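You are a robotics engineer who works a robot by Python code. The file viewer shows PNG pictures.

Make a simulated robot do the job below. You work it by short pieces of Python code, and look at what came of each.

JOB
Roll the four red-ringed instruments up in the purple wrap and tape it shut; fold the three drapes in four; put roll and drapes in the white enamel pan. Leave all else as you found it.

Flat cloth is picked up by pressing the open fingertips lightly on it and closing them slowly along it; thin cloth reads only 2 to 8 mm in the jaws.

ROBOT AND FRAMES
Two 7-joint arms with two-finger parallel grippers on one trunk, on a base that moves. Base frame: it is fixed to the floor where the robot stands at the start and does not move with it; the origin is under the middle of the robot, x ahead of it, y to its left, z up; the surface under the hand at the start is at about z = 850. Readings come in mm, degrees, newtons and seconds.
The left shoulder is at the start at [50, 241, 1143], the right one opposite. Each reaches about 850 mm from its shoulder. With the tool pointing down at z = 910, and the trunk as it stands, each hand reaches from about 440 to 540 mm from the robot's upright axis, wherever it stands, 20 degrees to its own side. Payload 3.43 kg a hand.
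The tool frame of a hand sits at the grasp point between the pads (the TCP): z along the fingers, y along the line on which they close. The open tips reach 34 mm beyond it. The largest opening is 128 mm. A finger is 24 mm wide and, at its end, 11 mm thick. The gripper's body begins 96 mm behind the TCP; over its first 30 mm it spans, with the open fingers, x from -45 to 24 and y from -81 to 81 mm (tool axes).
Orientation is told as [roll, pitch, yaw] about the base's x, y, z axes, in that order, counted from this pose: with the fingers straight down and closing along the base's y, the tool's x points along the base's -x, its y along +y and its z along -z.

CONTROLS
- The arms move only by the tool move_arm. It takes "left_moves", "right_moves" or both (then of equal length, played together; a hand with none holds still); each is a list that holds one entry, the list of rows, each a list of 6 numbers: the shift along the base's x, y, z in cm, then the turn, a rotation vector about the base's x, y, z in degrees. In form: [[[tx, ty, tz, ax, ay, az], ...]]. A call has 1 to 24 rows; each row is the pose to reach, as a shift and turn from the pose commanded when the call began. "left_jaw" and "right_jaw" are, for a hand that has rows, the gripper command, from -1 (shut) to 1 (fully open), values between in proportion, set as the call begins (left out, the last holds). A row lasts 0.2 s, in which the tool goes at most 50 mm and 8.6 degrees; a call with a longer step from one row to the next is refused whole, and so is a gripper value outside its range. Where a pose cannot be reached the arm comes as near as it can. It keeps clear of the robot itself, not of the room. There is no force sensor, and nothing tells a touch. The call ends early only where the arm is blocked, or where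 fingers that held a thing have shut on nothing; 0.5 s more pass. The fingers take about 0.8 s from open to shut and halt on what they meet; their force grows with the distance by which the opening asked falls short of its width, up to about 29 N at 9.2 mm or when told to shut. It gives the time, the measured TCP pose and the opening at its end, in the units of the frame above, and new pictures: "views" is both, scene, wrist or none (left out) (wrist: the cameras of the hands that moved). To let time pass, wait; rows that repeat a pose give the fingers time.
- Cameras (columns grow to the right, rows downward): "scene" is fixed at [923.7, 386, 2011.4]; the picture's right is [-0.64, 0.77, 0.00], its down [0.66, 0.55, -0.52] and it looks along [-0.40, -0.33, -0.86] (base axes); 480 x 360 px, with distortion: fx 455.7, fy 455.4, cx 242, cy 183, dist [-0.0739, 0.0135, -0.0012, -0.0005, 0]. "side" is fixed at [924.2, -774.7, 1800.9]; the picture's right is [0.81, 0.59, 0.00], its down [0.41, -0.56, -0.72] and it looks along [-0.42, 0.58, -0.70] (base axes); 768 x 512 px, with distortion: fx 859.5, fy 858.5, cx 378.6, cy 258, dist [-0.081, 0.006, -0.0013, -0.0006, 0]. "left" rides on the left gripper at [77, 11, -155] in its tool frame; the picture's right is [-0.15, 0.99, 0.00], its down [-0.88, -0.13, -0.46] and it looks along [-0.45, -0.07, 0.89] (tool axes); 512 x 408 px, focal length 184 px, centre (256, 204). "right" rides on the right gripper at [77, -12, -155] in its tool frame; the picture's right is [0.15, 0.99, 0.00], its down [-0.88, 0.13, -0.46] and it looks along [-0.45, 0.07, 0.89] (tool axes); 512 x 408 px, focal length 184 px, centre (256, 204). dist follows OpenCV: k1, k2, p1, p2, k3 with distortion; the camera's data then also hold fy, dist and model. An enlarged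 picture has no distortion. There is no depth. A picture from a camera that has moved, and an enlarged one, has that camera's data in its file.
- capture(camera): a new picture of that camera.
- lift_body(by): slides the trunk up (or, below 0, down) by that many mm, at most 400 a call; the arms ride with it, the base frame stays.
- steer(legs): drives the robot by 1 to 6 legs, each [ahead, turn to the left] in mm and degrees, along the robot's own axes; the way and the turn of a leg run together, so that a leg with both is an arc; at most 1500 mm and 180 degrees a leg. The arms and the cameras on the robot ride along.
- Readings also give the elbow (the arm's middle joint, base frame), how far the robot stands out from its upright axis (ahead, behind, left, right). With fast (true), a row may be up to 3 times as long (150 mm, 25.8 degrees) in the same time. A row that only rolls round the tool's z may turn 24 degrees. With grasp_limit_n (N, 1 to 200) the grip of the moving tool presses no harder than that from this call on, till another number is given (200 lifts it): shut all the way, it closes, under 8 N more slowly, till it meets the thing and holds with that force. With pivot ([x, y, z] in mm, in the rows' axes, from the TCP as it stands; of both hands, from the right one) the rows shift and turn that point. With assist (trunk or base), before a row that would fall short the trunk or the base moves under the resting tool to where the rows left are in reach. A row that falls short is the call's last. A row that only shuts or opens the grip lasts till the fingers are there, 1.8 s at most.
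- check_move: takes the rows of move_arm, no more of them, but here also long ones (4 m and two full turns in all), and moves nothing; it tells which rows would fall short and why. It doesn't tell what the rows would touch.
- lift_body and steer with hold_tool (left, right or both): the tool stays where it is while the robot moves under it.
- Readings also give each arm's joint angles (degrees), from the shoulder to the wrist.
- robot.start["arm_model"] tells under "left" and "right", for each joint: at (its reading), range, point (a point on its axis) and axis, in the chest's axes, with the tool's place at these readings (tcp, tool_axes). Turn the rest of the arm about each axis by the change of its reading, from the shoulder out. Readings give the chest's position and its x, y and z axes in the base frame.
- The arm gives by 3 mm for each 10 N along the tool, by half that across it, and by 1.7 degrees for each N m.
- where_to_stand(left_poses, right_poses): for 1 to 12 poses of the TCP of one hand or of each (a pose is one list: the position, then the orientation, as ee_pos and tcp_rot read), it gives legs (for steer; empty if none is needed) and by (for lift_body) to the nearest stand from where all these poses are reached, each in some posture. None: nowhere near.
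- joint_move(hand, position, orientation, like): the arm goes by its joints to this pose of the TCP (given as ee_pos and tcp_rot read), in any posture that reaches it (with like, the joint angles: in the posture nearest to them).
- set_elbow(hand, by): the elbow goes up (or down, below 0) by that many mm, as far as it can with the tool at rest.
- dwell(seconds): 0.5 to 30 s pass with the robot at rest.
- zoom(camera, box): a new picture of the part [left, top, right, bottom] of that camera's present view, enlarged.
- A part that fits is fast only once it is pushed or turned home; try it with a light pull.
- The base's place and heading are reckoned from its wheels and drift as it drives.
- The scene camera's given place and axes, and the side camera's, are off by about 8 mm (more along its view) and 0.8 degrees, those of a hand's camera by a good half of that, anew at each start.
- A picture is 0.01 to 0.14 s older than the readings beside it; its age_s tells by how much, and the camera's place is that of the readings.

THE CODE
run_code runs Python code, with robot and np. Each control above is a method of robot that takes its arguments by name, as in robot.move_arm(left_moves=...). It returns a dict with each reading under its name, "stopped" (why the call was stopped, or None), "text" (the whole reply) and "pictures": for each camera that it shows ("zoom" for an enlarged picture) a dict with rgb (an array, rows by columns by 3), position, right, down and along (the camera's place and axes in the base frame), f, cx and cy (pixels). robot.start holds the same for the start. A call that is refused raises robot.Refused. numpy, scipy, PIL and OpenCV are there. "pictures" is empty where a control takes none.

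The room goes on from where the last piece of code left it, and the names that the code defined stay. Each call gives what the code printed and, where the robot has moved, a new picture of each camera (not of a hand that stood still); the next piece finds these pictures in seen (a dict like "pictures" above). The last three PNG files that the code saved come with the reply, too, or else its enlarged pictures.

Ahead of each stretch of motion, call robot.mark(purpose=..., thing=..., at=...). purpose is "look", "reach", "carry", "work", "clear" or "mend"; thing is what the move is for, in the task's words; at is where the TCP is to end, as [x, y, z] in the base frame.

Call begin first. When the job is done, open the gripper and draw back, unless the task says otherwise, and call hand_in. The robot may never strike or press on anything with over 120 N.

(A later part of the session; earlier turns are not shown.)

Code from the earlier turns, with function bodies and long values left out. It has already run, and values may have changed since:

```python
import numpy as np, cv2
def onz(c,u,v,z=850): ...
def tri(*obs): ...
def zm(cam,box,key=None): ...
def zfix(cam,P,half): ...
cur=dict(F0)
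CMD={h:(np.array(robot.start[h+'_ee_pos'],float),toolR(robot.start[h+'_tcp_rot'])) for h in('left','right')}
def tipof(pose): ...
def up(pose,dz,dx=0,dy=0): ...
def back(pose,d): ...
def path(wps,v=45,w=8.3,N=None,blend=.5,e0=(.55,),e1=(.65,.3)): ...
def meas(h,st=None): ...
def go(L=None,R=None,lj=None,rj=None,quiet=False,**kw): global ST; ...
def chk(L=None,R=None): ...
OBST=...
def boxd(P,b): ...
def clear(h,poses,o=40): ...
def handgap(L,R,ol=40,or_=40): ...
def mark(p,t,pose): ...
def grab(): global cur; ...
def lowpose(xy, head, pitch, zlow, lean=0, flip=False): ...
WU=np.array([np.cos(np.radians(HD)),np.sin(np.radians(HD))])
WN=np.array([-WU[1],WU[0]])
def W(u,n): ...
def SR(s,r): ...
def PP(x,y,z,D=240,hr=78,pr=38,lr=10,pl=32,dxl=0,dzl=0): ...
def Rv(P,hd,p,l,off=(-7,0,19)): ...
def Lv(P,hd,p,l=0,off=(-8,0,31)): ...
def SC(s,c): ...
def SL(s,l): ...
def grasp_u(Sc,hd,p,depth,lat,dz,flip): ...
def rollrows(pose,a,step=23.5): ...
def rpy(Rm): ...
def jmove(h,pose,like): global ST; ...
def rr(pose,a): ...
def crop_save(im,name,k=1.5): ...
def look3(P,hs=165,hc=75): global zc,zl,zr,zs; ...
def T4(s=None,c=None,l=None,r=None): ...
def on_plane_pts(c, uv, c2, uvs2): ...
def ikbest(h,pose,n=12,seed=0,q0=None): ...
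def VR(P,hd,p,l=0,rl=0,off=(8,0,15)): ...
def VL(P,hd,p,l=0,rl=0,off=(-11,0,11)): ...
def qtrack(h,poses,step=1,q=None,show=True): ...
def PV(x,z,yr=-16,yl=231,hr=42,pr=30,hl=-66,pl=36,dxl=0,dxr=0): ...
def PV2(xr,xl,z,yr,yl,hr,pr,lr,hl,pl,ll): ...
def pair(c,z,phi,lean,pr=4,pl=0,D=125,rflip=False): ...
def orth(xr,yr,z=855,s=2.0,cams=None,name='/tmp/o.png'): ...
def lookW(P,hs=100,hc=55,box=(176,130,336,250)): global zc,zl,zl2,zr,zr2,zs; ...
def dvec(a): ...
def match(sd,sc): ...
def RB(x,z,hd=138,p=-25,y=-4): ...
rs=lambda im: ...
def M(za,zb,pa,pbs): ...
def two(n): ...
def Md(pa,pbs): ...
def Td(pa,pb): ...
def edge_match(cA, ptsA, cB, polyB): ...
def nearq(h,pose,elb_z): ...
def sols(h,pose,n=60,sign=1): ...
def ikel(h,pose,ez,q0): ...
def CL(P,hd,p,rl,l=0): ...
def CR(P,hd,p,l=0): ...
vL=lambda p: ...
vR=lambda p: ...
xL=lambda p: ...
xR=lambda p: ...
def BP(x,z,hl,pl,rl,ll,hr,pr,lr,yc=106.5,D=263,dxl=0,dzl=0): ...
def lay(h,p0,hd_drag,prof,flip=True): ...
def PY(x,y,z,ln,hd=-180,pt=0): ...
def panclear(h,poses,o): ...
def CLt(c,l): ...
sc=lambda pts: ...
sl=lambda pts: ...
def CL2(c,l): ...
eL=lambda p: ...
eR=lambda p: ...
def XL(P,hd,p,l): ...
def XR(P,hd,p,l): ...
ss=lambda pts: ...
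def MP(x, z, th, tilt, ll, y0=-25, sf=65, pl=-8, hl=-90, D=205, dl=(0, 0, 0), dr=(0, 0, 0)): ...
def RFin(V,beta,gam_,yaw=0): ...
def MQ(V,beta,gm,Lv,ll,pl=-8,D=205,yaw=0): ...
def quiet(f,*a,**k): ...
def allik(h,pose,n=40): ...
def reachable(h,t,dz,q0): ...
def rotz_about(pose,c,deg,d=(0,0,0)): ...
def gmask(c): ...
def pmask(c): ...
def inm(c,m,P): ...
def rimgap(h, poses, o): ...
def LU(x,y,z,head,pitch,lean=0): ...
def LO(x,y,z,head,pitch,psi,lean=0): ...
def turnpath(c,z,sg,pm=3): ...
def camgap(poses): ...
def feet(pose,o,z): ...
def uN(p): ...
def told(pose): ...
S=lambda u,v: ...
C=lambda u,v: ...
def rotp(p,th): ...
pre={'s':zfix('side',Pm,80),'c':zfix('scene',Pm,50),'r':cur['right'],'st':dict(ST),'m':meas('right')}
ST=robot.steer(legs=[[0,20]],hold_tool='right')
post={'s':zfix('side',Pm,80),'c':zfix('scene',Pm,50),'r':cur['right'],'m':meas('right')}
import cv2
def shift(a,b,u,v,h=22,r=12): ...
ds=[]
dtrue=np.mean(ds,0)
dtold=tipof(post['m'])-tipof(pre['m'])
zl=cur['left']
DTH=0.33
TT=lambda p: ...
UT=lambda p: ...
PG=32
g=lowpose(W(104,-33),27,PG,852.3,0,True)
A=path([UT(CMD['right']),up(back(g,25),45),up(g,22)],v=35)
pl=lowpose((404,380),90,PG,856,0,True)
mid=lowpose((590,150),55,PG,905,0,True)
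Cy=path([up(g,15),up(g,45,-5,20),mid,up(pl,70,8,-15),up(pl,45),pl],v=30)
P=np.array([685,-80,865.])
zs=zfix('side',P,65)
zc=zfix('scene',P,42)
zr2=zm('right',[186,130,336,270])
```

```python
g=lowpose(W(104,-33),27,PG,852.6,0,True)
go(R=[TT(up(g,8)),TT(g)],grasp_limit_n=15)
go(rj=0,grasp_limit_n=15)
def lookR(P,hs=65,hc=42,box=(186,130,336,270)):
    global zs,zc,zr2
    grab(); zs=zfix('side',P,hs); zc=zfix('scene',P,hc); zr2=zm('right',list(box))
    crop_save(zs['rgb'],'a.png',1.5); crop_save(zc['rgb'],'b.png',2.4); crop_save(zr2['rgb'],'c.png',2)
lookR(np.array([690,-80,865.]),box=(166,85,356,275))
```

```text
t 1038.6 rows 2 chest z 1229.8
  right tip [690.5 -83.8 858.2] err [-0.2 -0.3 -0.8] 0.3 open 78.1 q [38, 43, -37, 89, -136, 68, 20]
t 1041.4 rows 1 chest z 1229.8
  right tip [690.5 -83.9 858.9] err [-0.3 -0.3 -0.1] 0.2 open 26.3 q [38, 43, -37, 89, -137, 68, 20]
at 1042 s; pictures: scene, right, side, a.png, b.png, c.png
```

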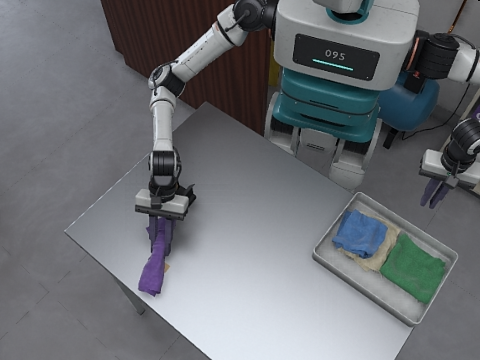

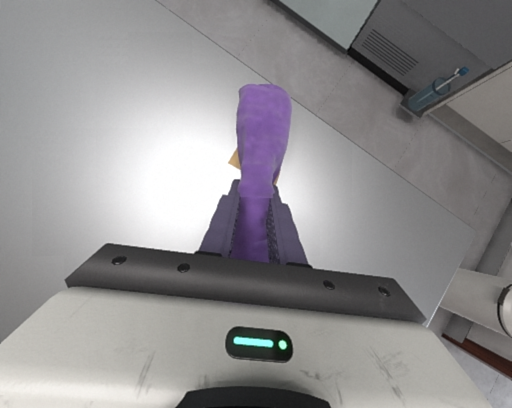

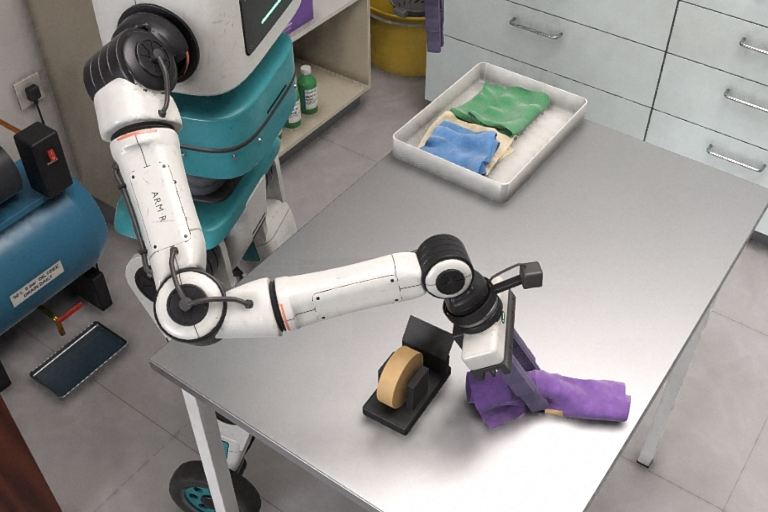

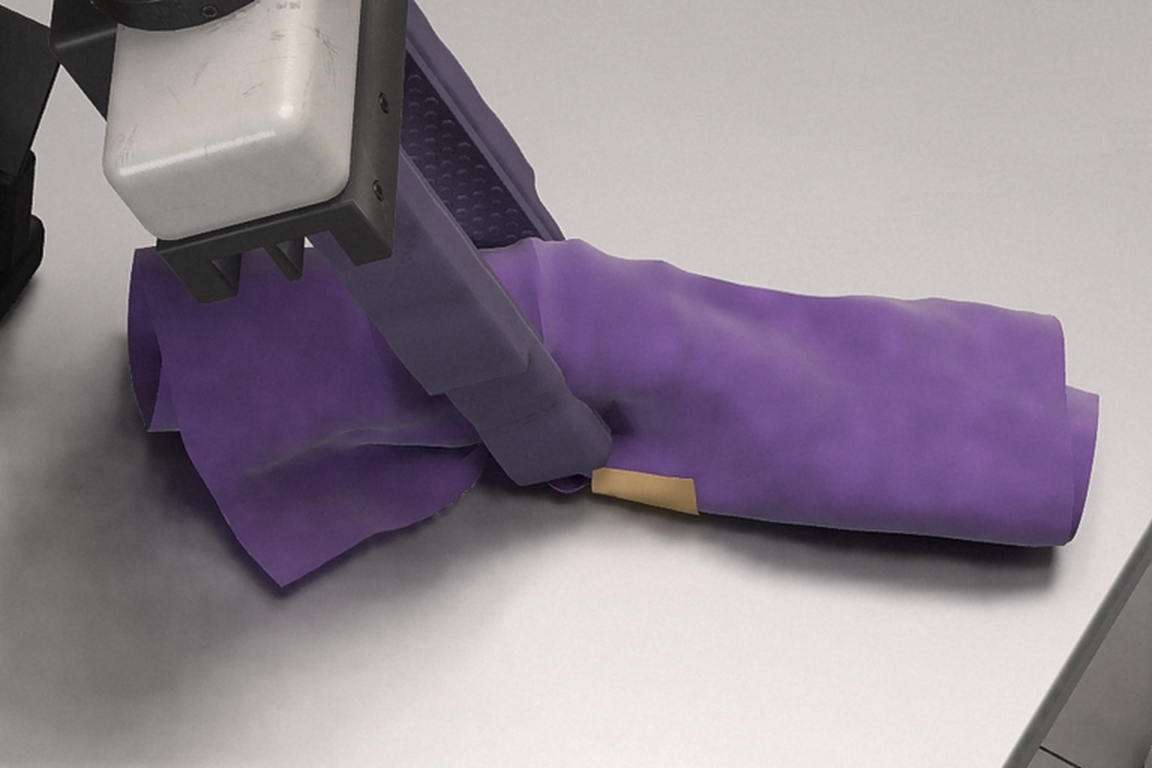

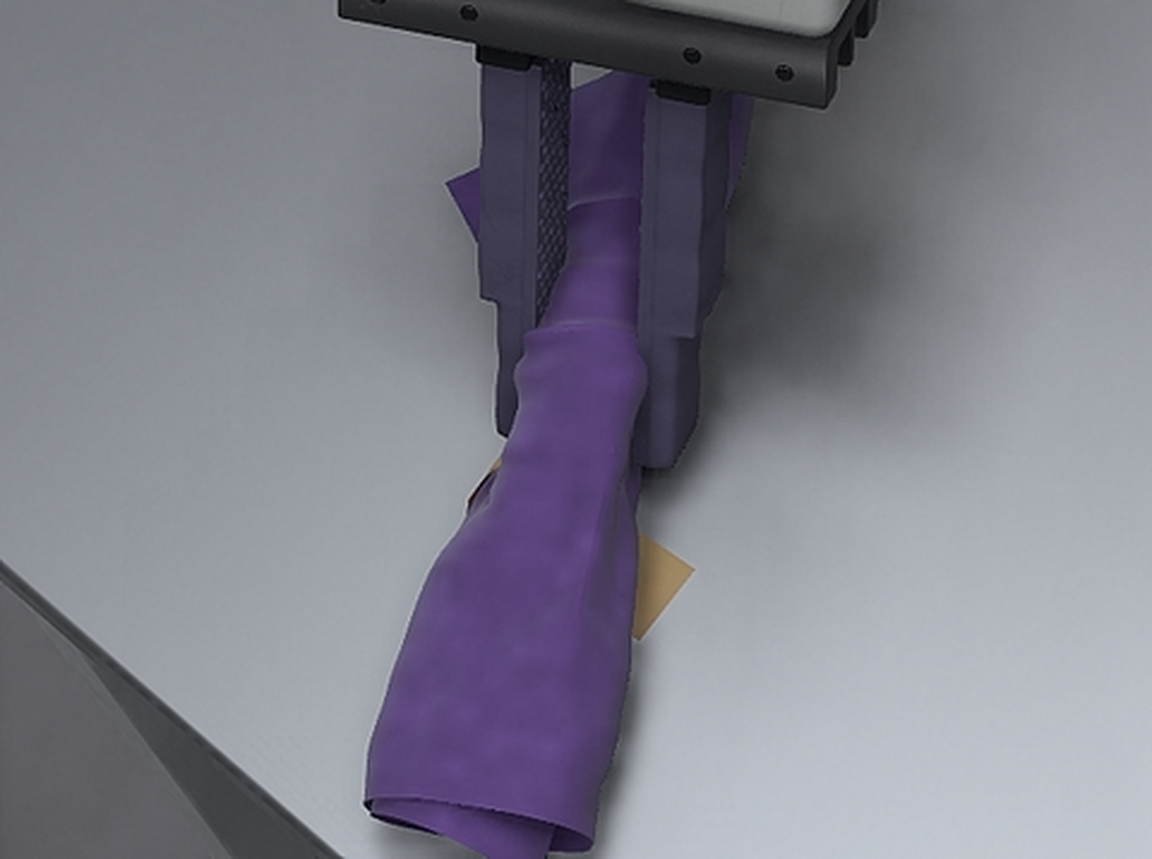

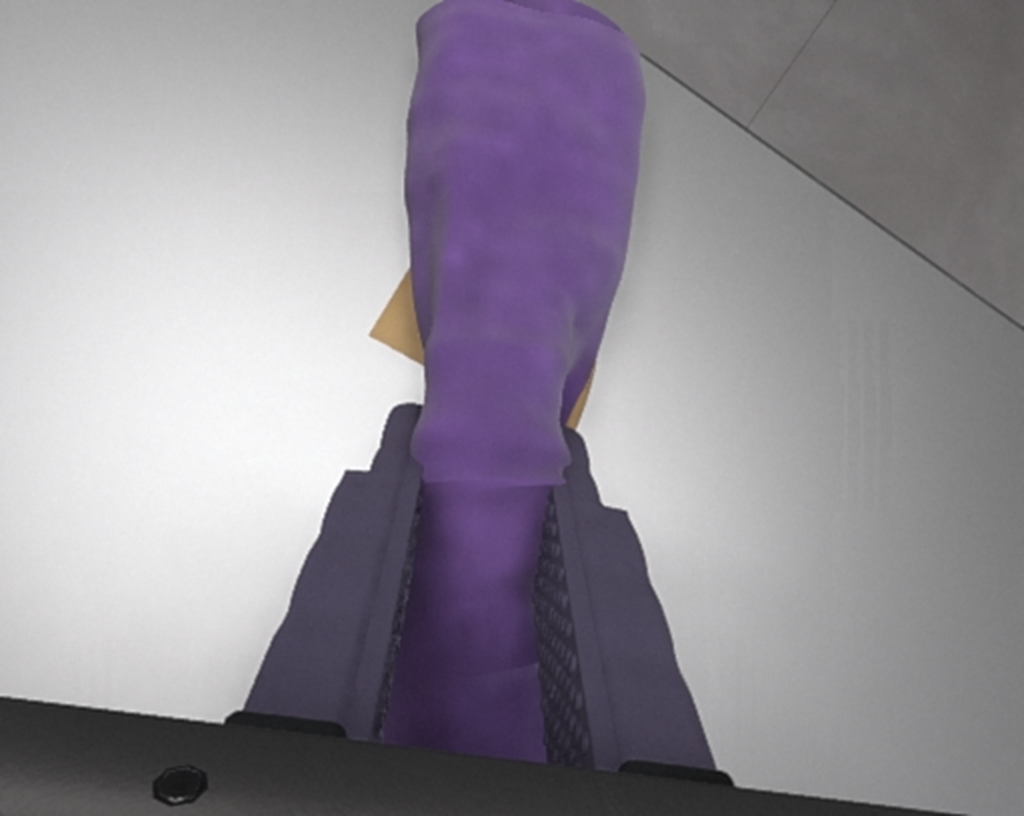

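```python
pl=lowpose((402,380),90,PG,856,0,True)
mark('carry','roll (purple wrap with the instruments)',TT(pl))
go(R=[TT(up(g,d)) for d in (3,9,16,20)])
lookR(np.array([690,-80,880.]),box=(166,75,356,275))
```

```text
t 1043.4 rows 4 chest z 1229.8
  right tip [691.  -84.2 878.8] err [ 0.4 -0.5 -0.1] 0.2 open 22.6 q [40, 44, -37, 91, -135, 71, 20]
at 1043 s; pictures: scene, right, side, a.png, b.png, c.png
```

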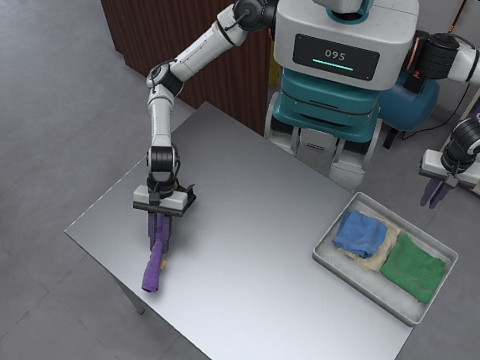

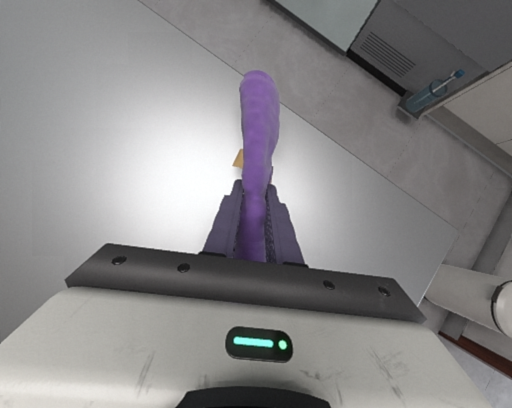

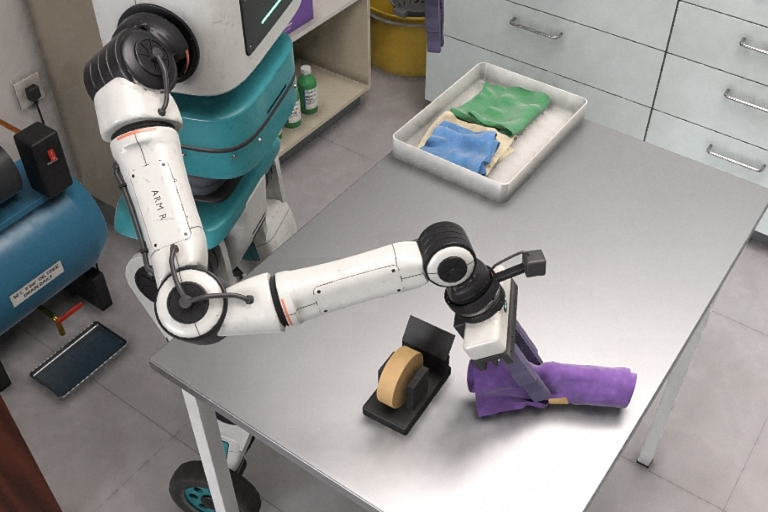

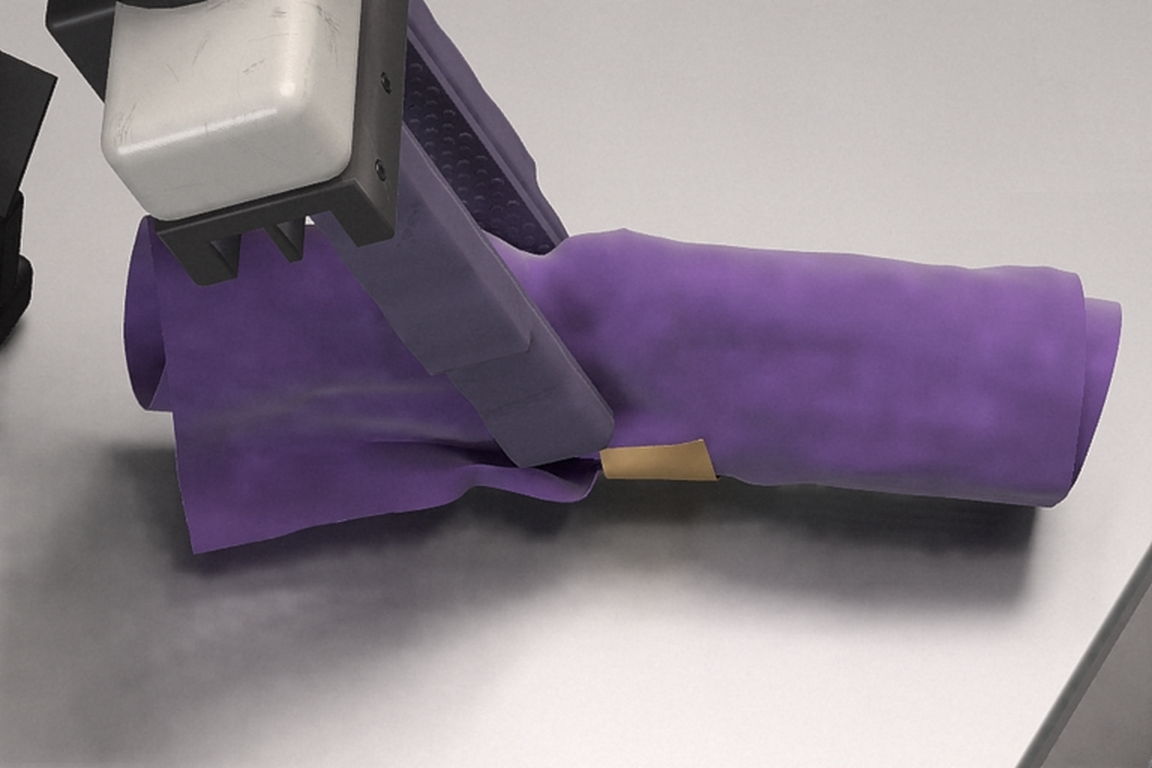

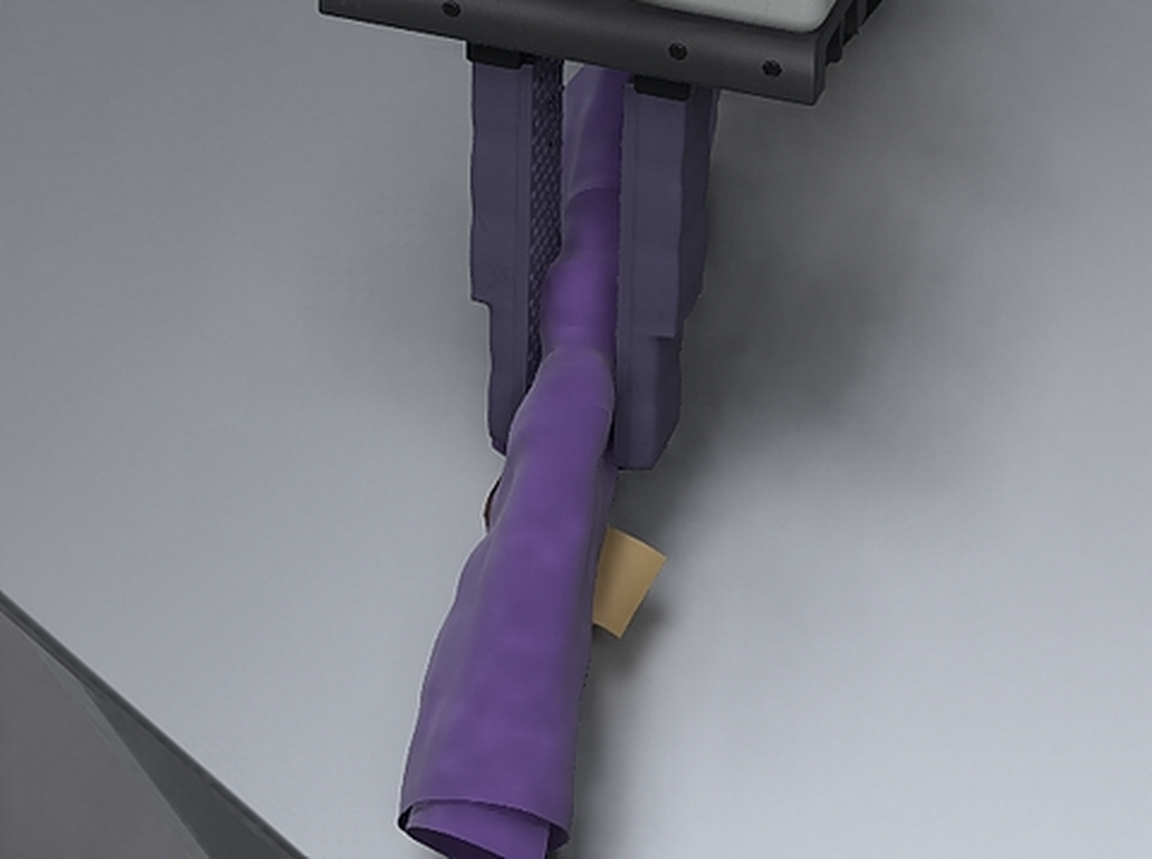

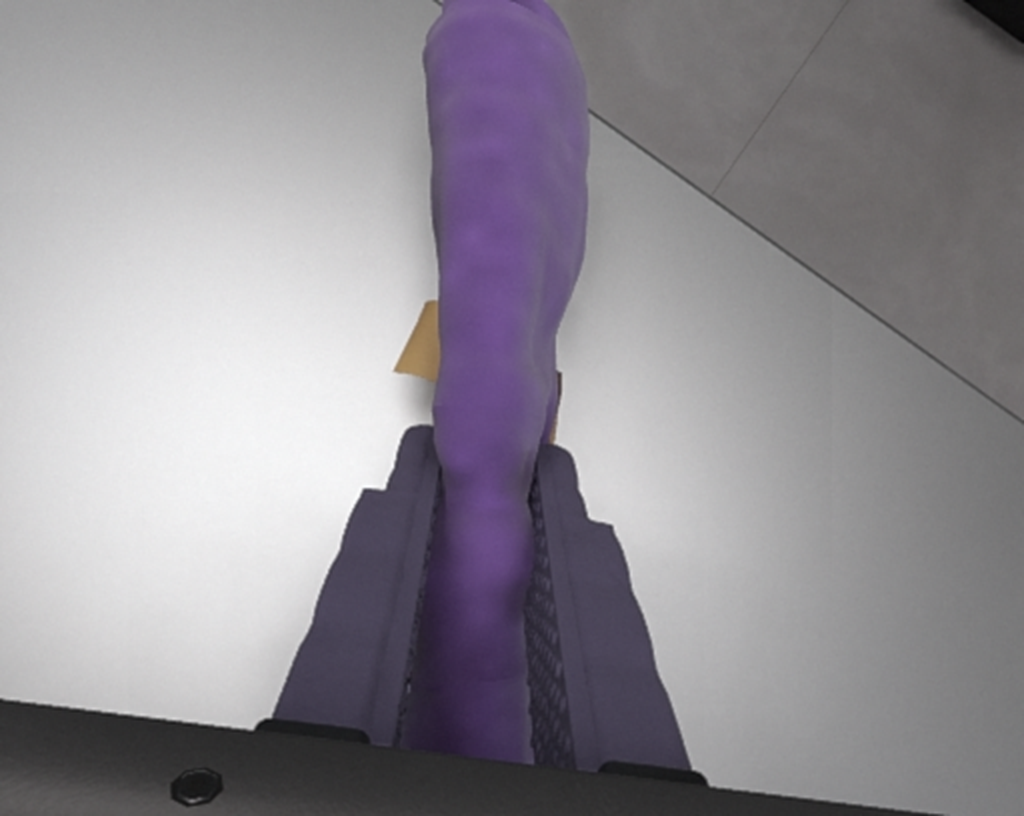

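```python
lo_=np.r_[W(104,-33),852.6]
Bw=np.array([lo_+np.r_[u*WU+n*WN,z] for u in np.linspace(-102,130,24) for n in (-35,-15,0,15,30) for z in (-20,0,25,50)])
Bt=(Bw-g[0])@g[1]
walls=(((210,217),(239,561),(850,898)),((441,449),(239,561),(850,898)),((210,449),(239,246),(850,898)),((210,449),(553,561),(850,898)))
def rollgap(ps):
    return [(round(float(min(boxd(Bt@p[1].T+p[0],b) for b in walls))),round(float(boxd(Bt@p[1].T+p[0],OBST['disp'])))) for p in ps]
LPz=lambda x,y,h,z: lowpose((x,y),h,PG,z,0,True)
hov=LPz(403,384,90,928)
Cy=path([up(g,20),LPz(668,50,38,882),LPz(565,265,70,915),LPz(470,365,86,934),hov],v=34,e0=(.25,.5,.8),e1=(.75,.45,.2))
print(len(Cy),rollgap(Cy)); clear('right',Cy,24); handgap([CMD['left']],Cy,12,24)
t=chk(None,[TT(p) for p in Cy])
if 'every row' in t and len(Cy)<=24:
    go(R=[TT(p) for p in Cy])
    lookR(np.array([395,395,900.]),hs=70,hc=75,box=(146,60,376,290))
```

```text
20 [(357, 15), (342, 22), (320, 32), (291, 47), (263, 68), (235, 92), (206, 117), (178, 143), (150, 170), (124, 198), (99, 227), (75, 255), (52, 283), (30, 310), (13, 335), (13, 360), (14, 378), (12, 388), (11, 394), (10, 397)]
right clear {'fing-table': (22.9, 0), 'fing-pan': (26.0, 19)}
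handgap (np.float64(98.1), 19, 'cam', 'cam')
chk 20 every row is in reach
t 1047.7 rows 20 chest z 1230.0
  right tip [405.3 390.3 934. ] err [-0.1  0.2 -0.4] 0.2 open 20.4 q [61, -13, -60, 64, -129, 74, -7]
at 1048 s; pictures: scene, right, side, a.png, b.png, c.png
```

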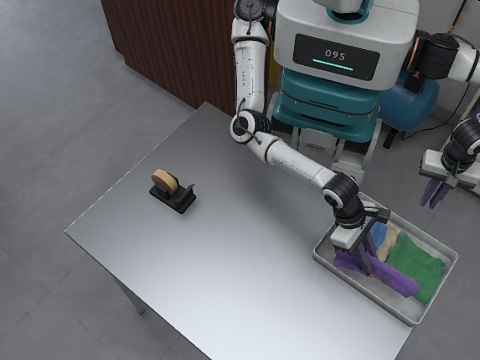

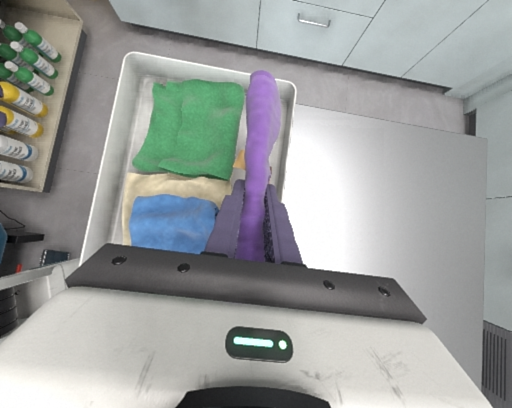

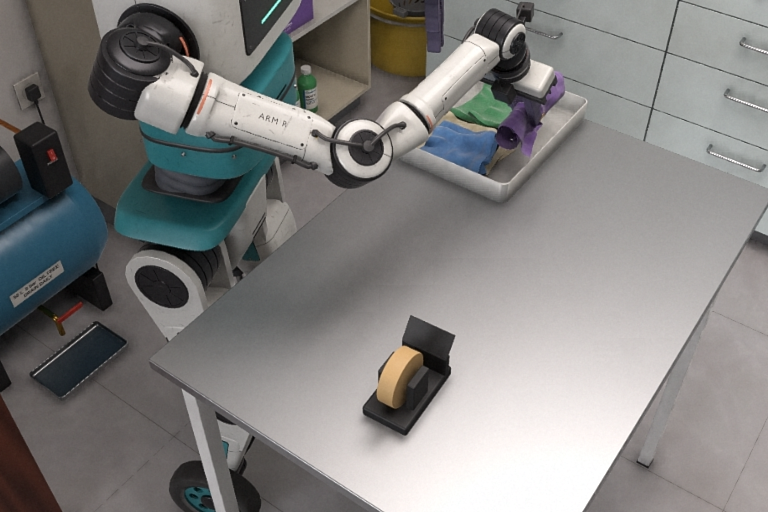

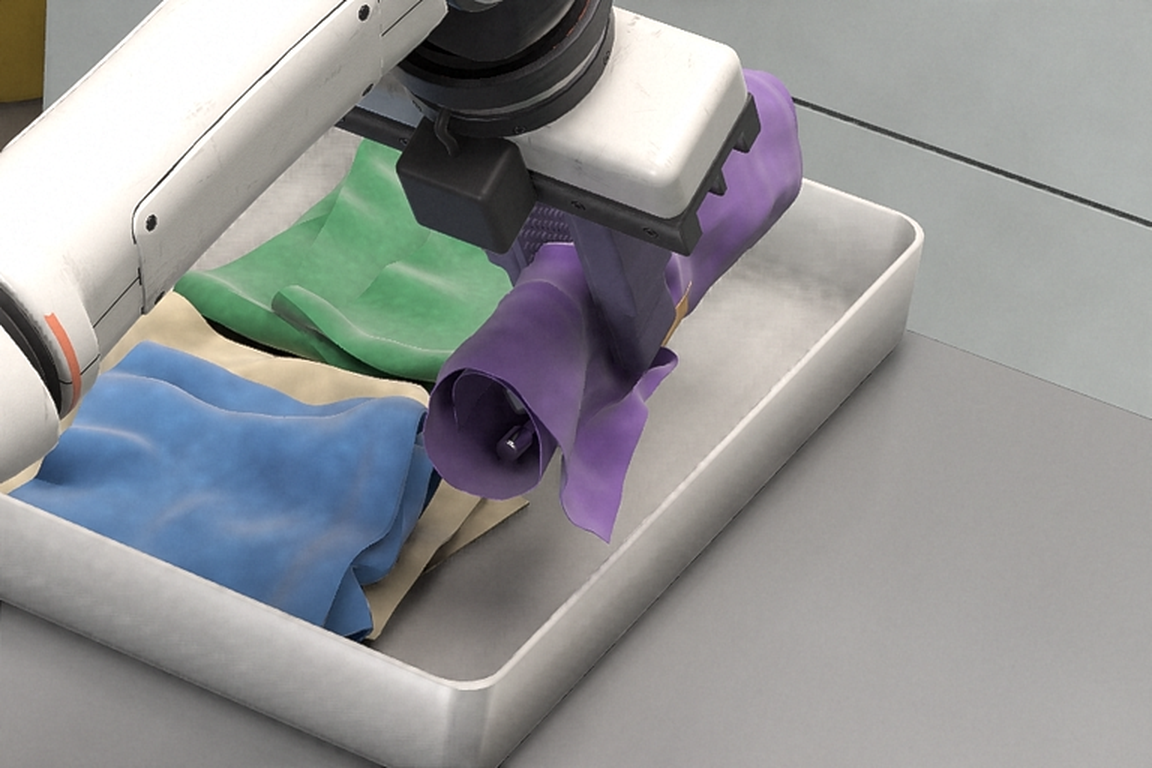

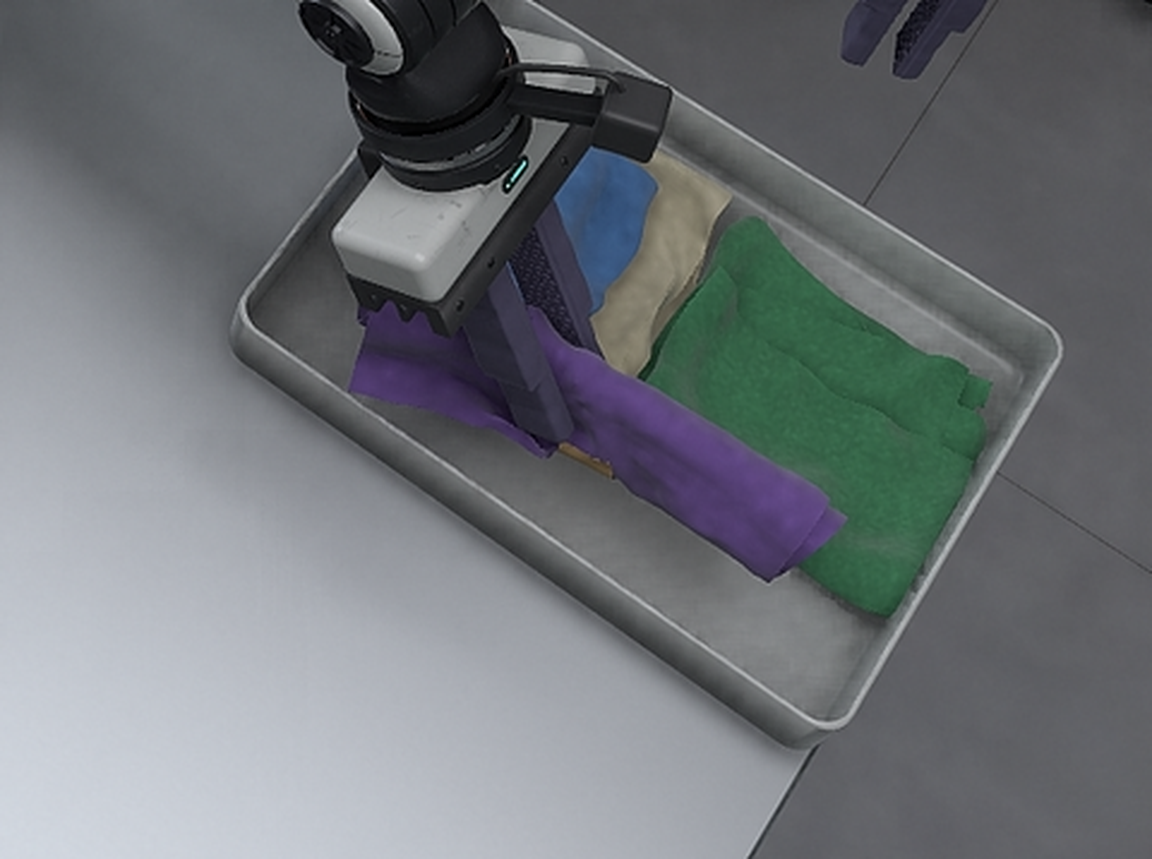

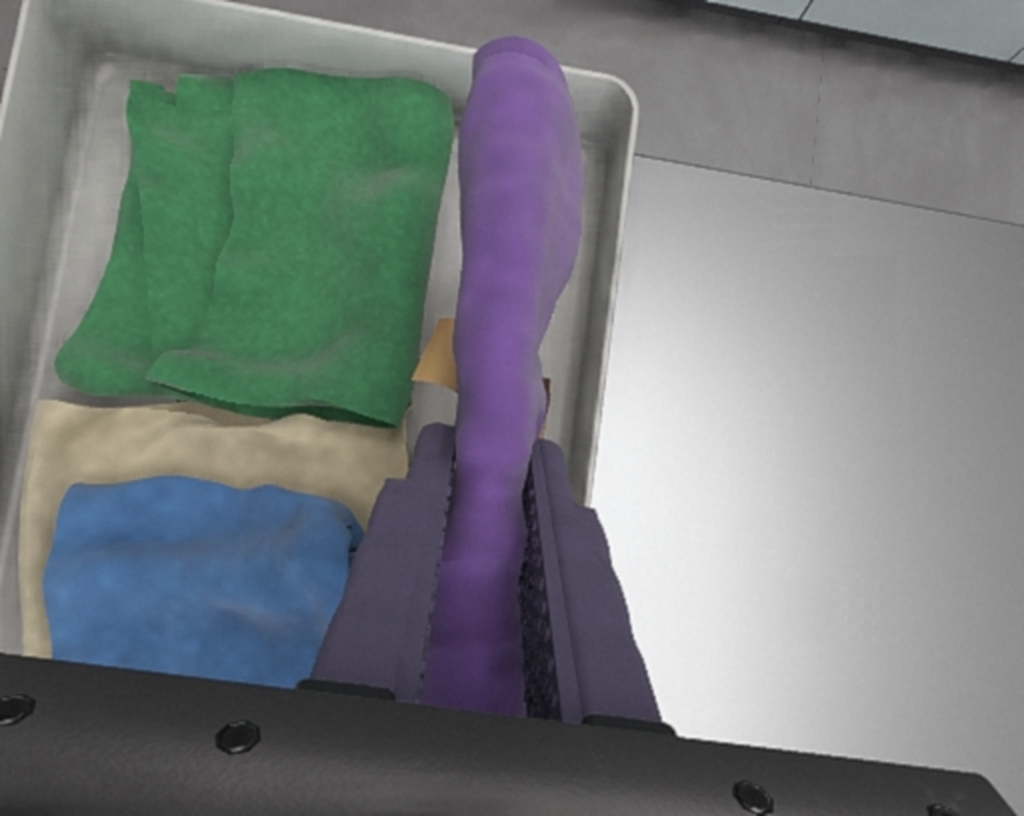

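```python
S=lambda u,v:(zs,u/1.5,v/1.5); C=lambda u,v:(zc,u/2.4,v/2.4)
print('flap tip',tri(S(610,542),C(349,391)))
print('tape near/right',tri(S(689,283),C(612,466)))
print('rim corner',tri(S(918,228),C(843,722)), tri(S(480,686),C(243,303)))
print('beige corner',onz(zs,528/1.5,503/1.5,855).round(1), 'beige near',onz(zs,372/1.5,640/1.5,856).round(1))
print('green',onz(zc,890/2.4,617/2.4,860).round(1),onz(zc,800/2.4,575/2.4,860).round(1))
for u,v in [(767,580),(848,518),(828,495),(615,478)]: print([onz(zc,u/2.4,v/2.4,z).round() .tolist() for z in (925,945,965)])
for u,v in [(413,380),(437,320),(400,425),(452,100),(600,450),(622,200),(510,38)]: print('R',(u,v),[(UT((onz(zr2,u/2,v/2,z),np.eye(3)))[0]).round().tolist() for z in (862,897,925,960)])
orth((320,470),(240,570),z=856,s=2.6,cams=(zs,zc,cur['left']),name='a.png')
```

```text
flap tip (array([452. , 309.3, 916.7]), array([0., 0.]))
tape near/right (array([418. , 420. , 937.9]), array([0.2, 0.2]))
rim corner (array([438.7, 557.4, 894.3]), array([2., 2.])) (array([441.5, 245.6, 898.6]), array([2.9, 2.9]))
beige corner [386.3 388.  855. ] beige near [381.9 292.9 856. ]
green [365.4 557.5 860. ] [373.5 516.2 860. ]
[[415.0, 499.0, 925.0], [425.0, 497.0, 945.0], [434.0, 495.0, 965.0]]
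[[368.0, 513.0, 925.0], [378.0, 511.0, 945.0], [389.0, 509.0, 965.0]]
[[364.0, 502.0, 925.0], [375.0, 500.0, 945.0], [385.0, 497.0, 965.0]]
[[416.0, 424.0, 925.0], [425.0, 423.0, 945.0], [435.0, 423.0, 965.0]]
R (413, 380) [[369.0, 433.0, 862.0], [372.0, 424.0, 897.0], [374.0, 416.0, 925.0], [377.0, 406.0, 960.0]]
R (437, 320) [[376.0, 461.0, 862.0], [378.0, 448.0, 897.0], [379.0, 437.0, 925.0], [381.0, 424.0, 960.0]]
R (400, 425) [[366.0, 413.0, 862.0], [369.0, 406.0, 897.0], [372.0, 401.0, 925.0], [375.0, 394.0, 960.0]]
R (452, 100) [[369.0, 560.0, 862.0], [372.0, 535.0, 897.0], [374.0, 514.0, 925.0], [377.0, 488.0, 960.0]]
R (600, 450) [[452.0, 414.0, 862.0], [444.0, 407.0, 897.0], [438.0, 401.0, 925.0], [430.0, 394.0, 960.0]]
R (622, 200) [[450.0, 527.0, 862.0], [442.0, 506.0, 897.0], [436.0, 488.0, 925.0], [429.0, 467.0, 960.0]]
R (510, 38) [[391.0, 594.0, 862.0], [391.0, 564.0, 897.0], [391.0, 540.0, 925.0], [391.0, 510.0, 960.0]]
at 1048 s; pictures: none, as the robot has not moved
```

```python
ft=(np.array([452,309.3,916.7])-hov[0])@hov[1]
pl=LPz(403,396,90,858)
wp=[hov,LPz(386,388,85,924),LPz(385,391,85,893),LPz(398,394,88,881),LPz(403,396,90,872)]
Dn=path(wp,v=14,e0=(.6,),e1=(.7,.4))
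for p in Dn: print((p[0]+p[1]@ft).round().tolist(),tipof(p).round().tolist())
handgap([CMD['left']],Dn,12,24)
t=chk(None,[TT(p) for p in Dn+[pl]])
if 'every row' in t:
    mark('carry','roll (purple wrap with the instruments)',TT(pl))
    go(R=[TT(p) for p in Dn])
    lookR(np.array([400,385,880.]),hs=60,hc=70,box=(146,60,376,290))
```

```text
[442.0, 309.0, 915.0] [396.0, 394.0, 933.0]
[429.0, 310.0, 908.0] [387.0, 397.0, 925.0]
[428.0, 311.0, 895.0] [386.0, 398.0, 912.0]
[430.0, 313.0, 882.0] [388.0, 400.0, 900.0]
[441.0, 316.0, 872.0] [396.0, 402.0, 890.0]
[448.0, 319.0, 865.0] [401.0, 403.0, 883.0]
[452.0, 321.0, 861.0] [403.0, 404.0, 878.0]
handgap (np.float64(78.3), 1, 'body', 'body')
chk 8 every row is in reach
t 1049.5 rows 7 chest z 1229.1
  right tip [404.6 401.8 878.2] err [-0.7 -0.2 -0.1] 0.2 open 20.4 q [60, -15, -66, 55, -127, 65, -10]
at 1049 s; pictures: scene, right, side, a.png, b.png, c.png
```

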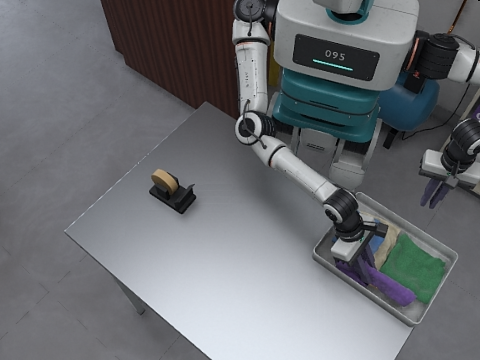

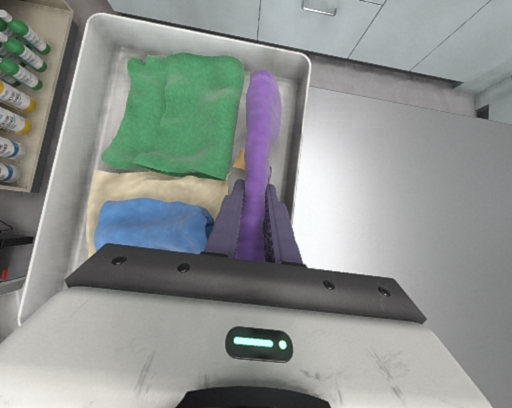

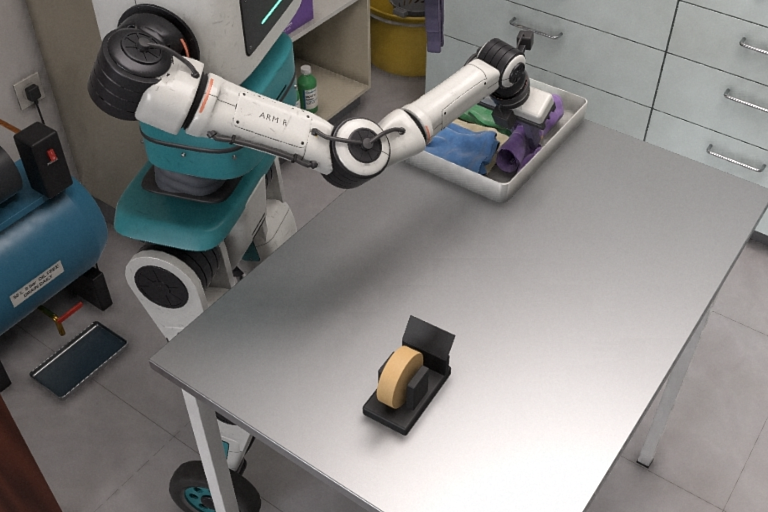

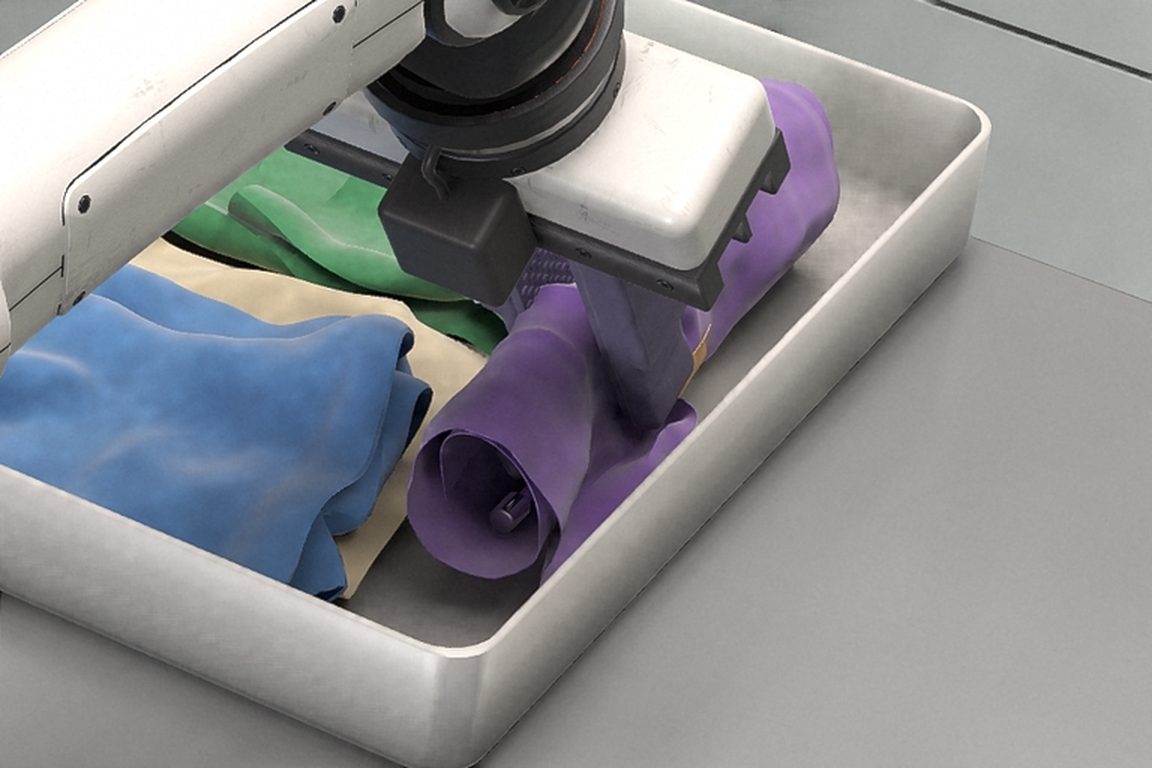

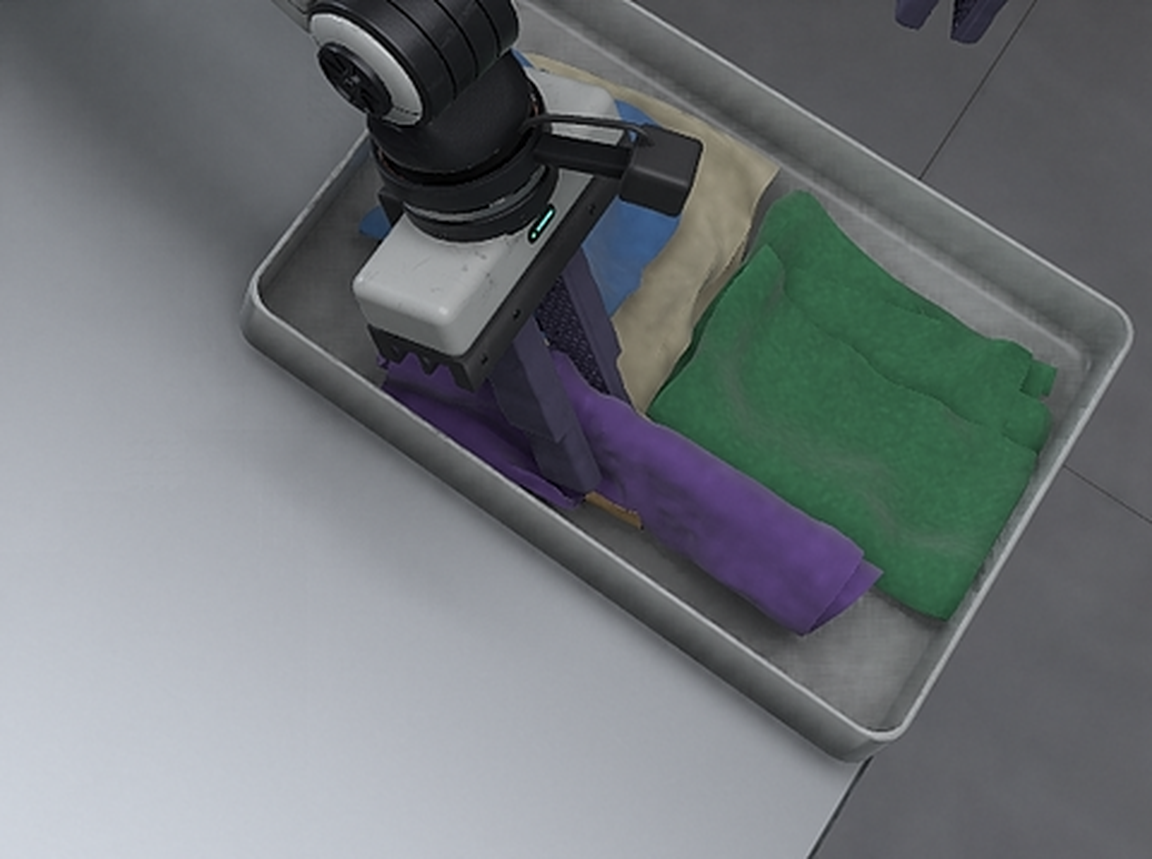

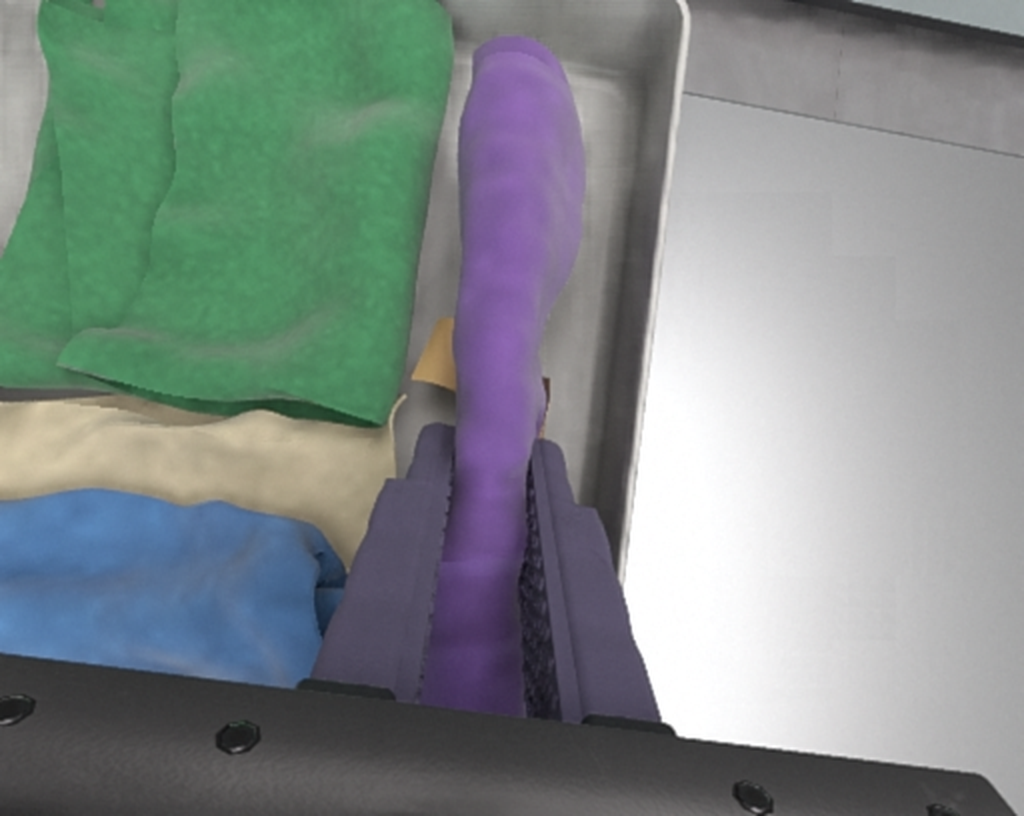

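```python
pl=LPz(402,396,90,859)
go(R=[TT(LPz(402.5,396,90,864)),TT(pl)])
mark('clear','roll (purple wrap with the instruments)',TT(pl))
go(rj=37)
lookR(np.array([400,385,880.]),hs=60,hc=70,box=(146,60,376,290))
```

```text
t 1050.1 rows 2 chest z 1229.4
  right tip [404.3 403.4 872. ] err [-0.1  1.   6.5] 0.5 open 20.7 q [59, -15, -66, 55, -127, 63, -10]
t 1050.9 rows 1 chest z 1229.0
  right tip [404.  402.  864.7] err [-0.2 -0.2 -0.7] 0.3 open 36.6 q [59, -15, -66, 54, -127, 63, -11]
at 1051 s; pictures: scene, right, side, a.png, b.png, c.png
```

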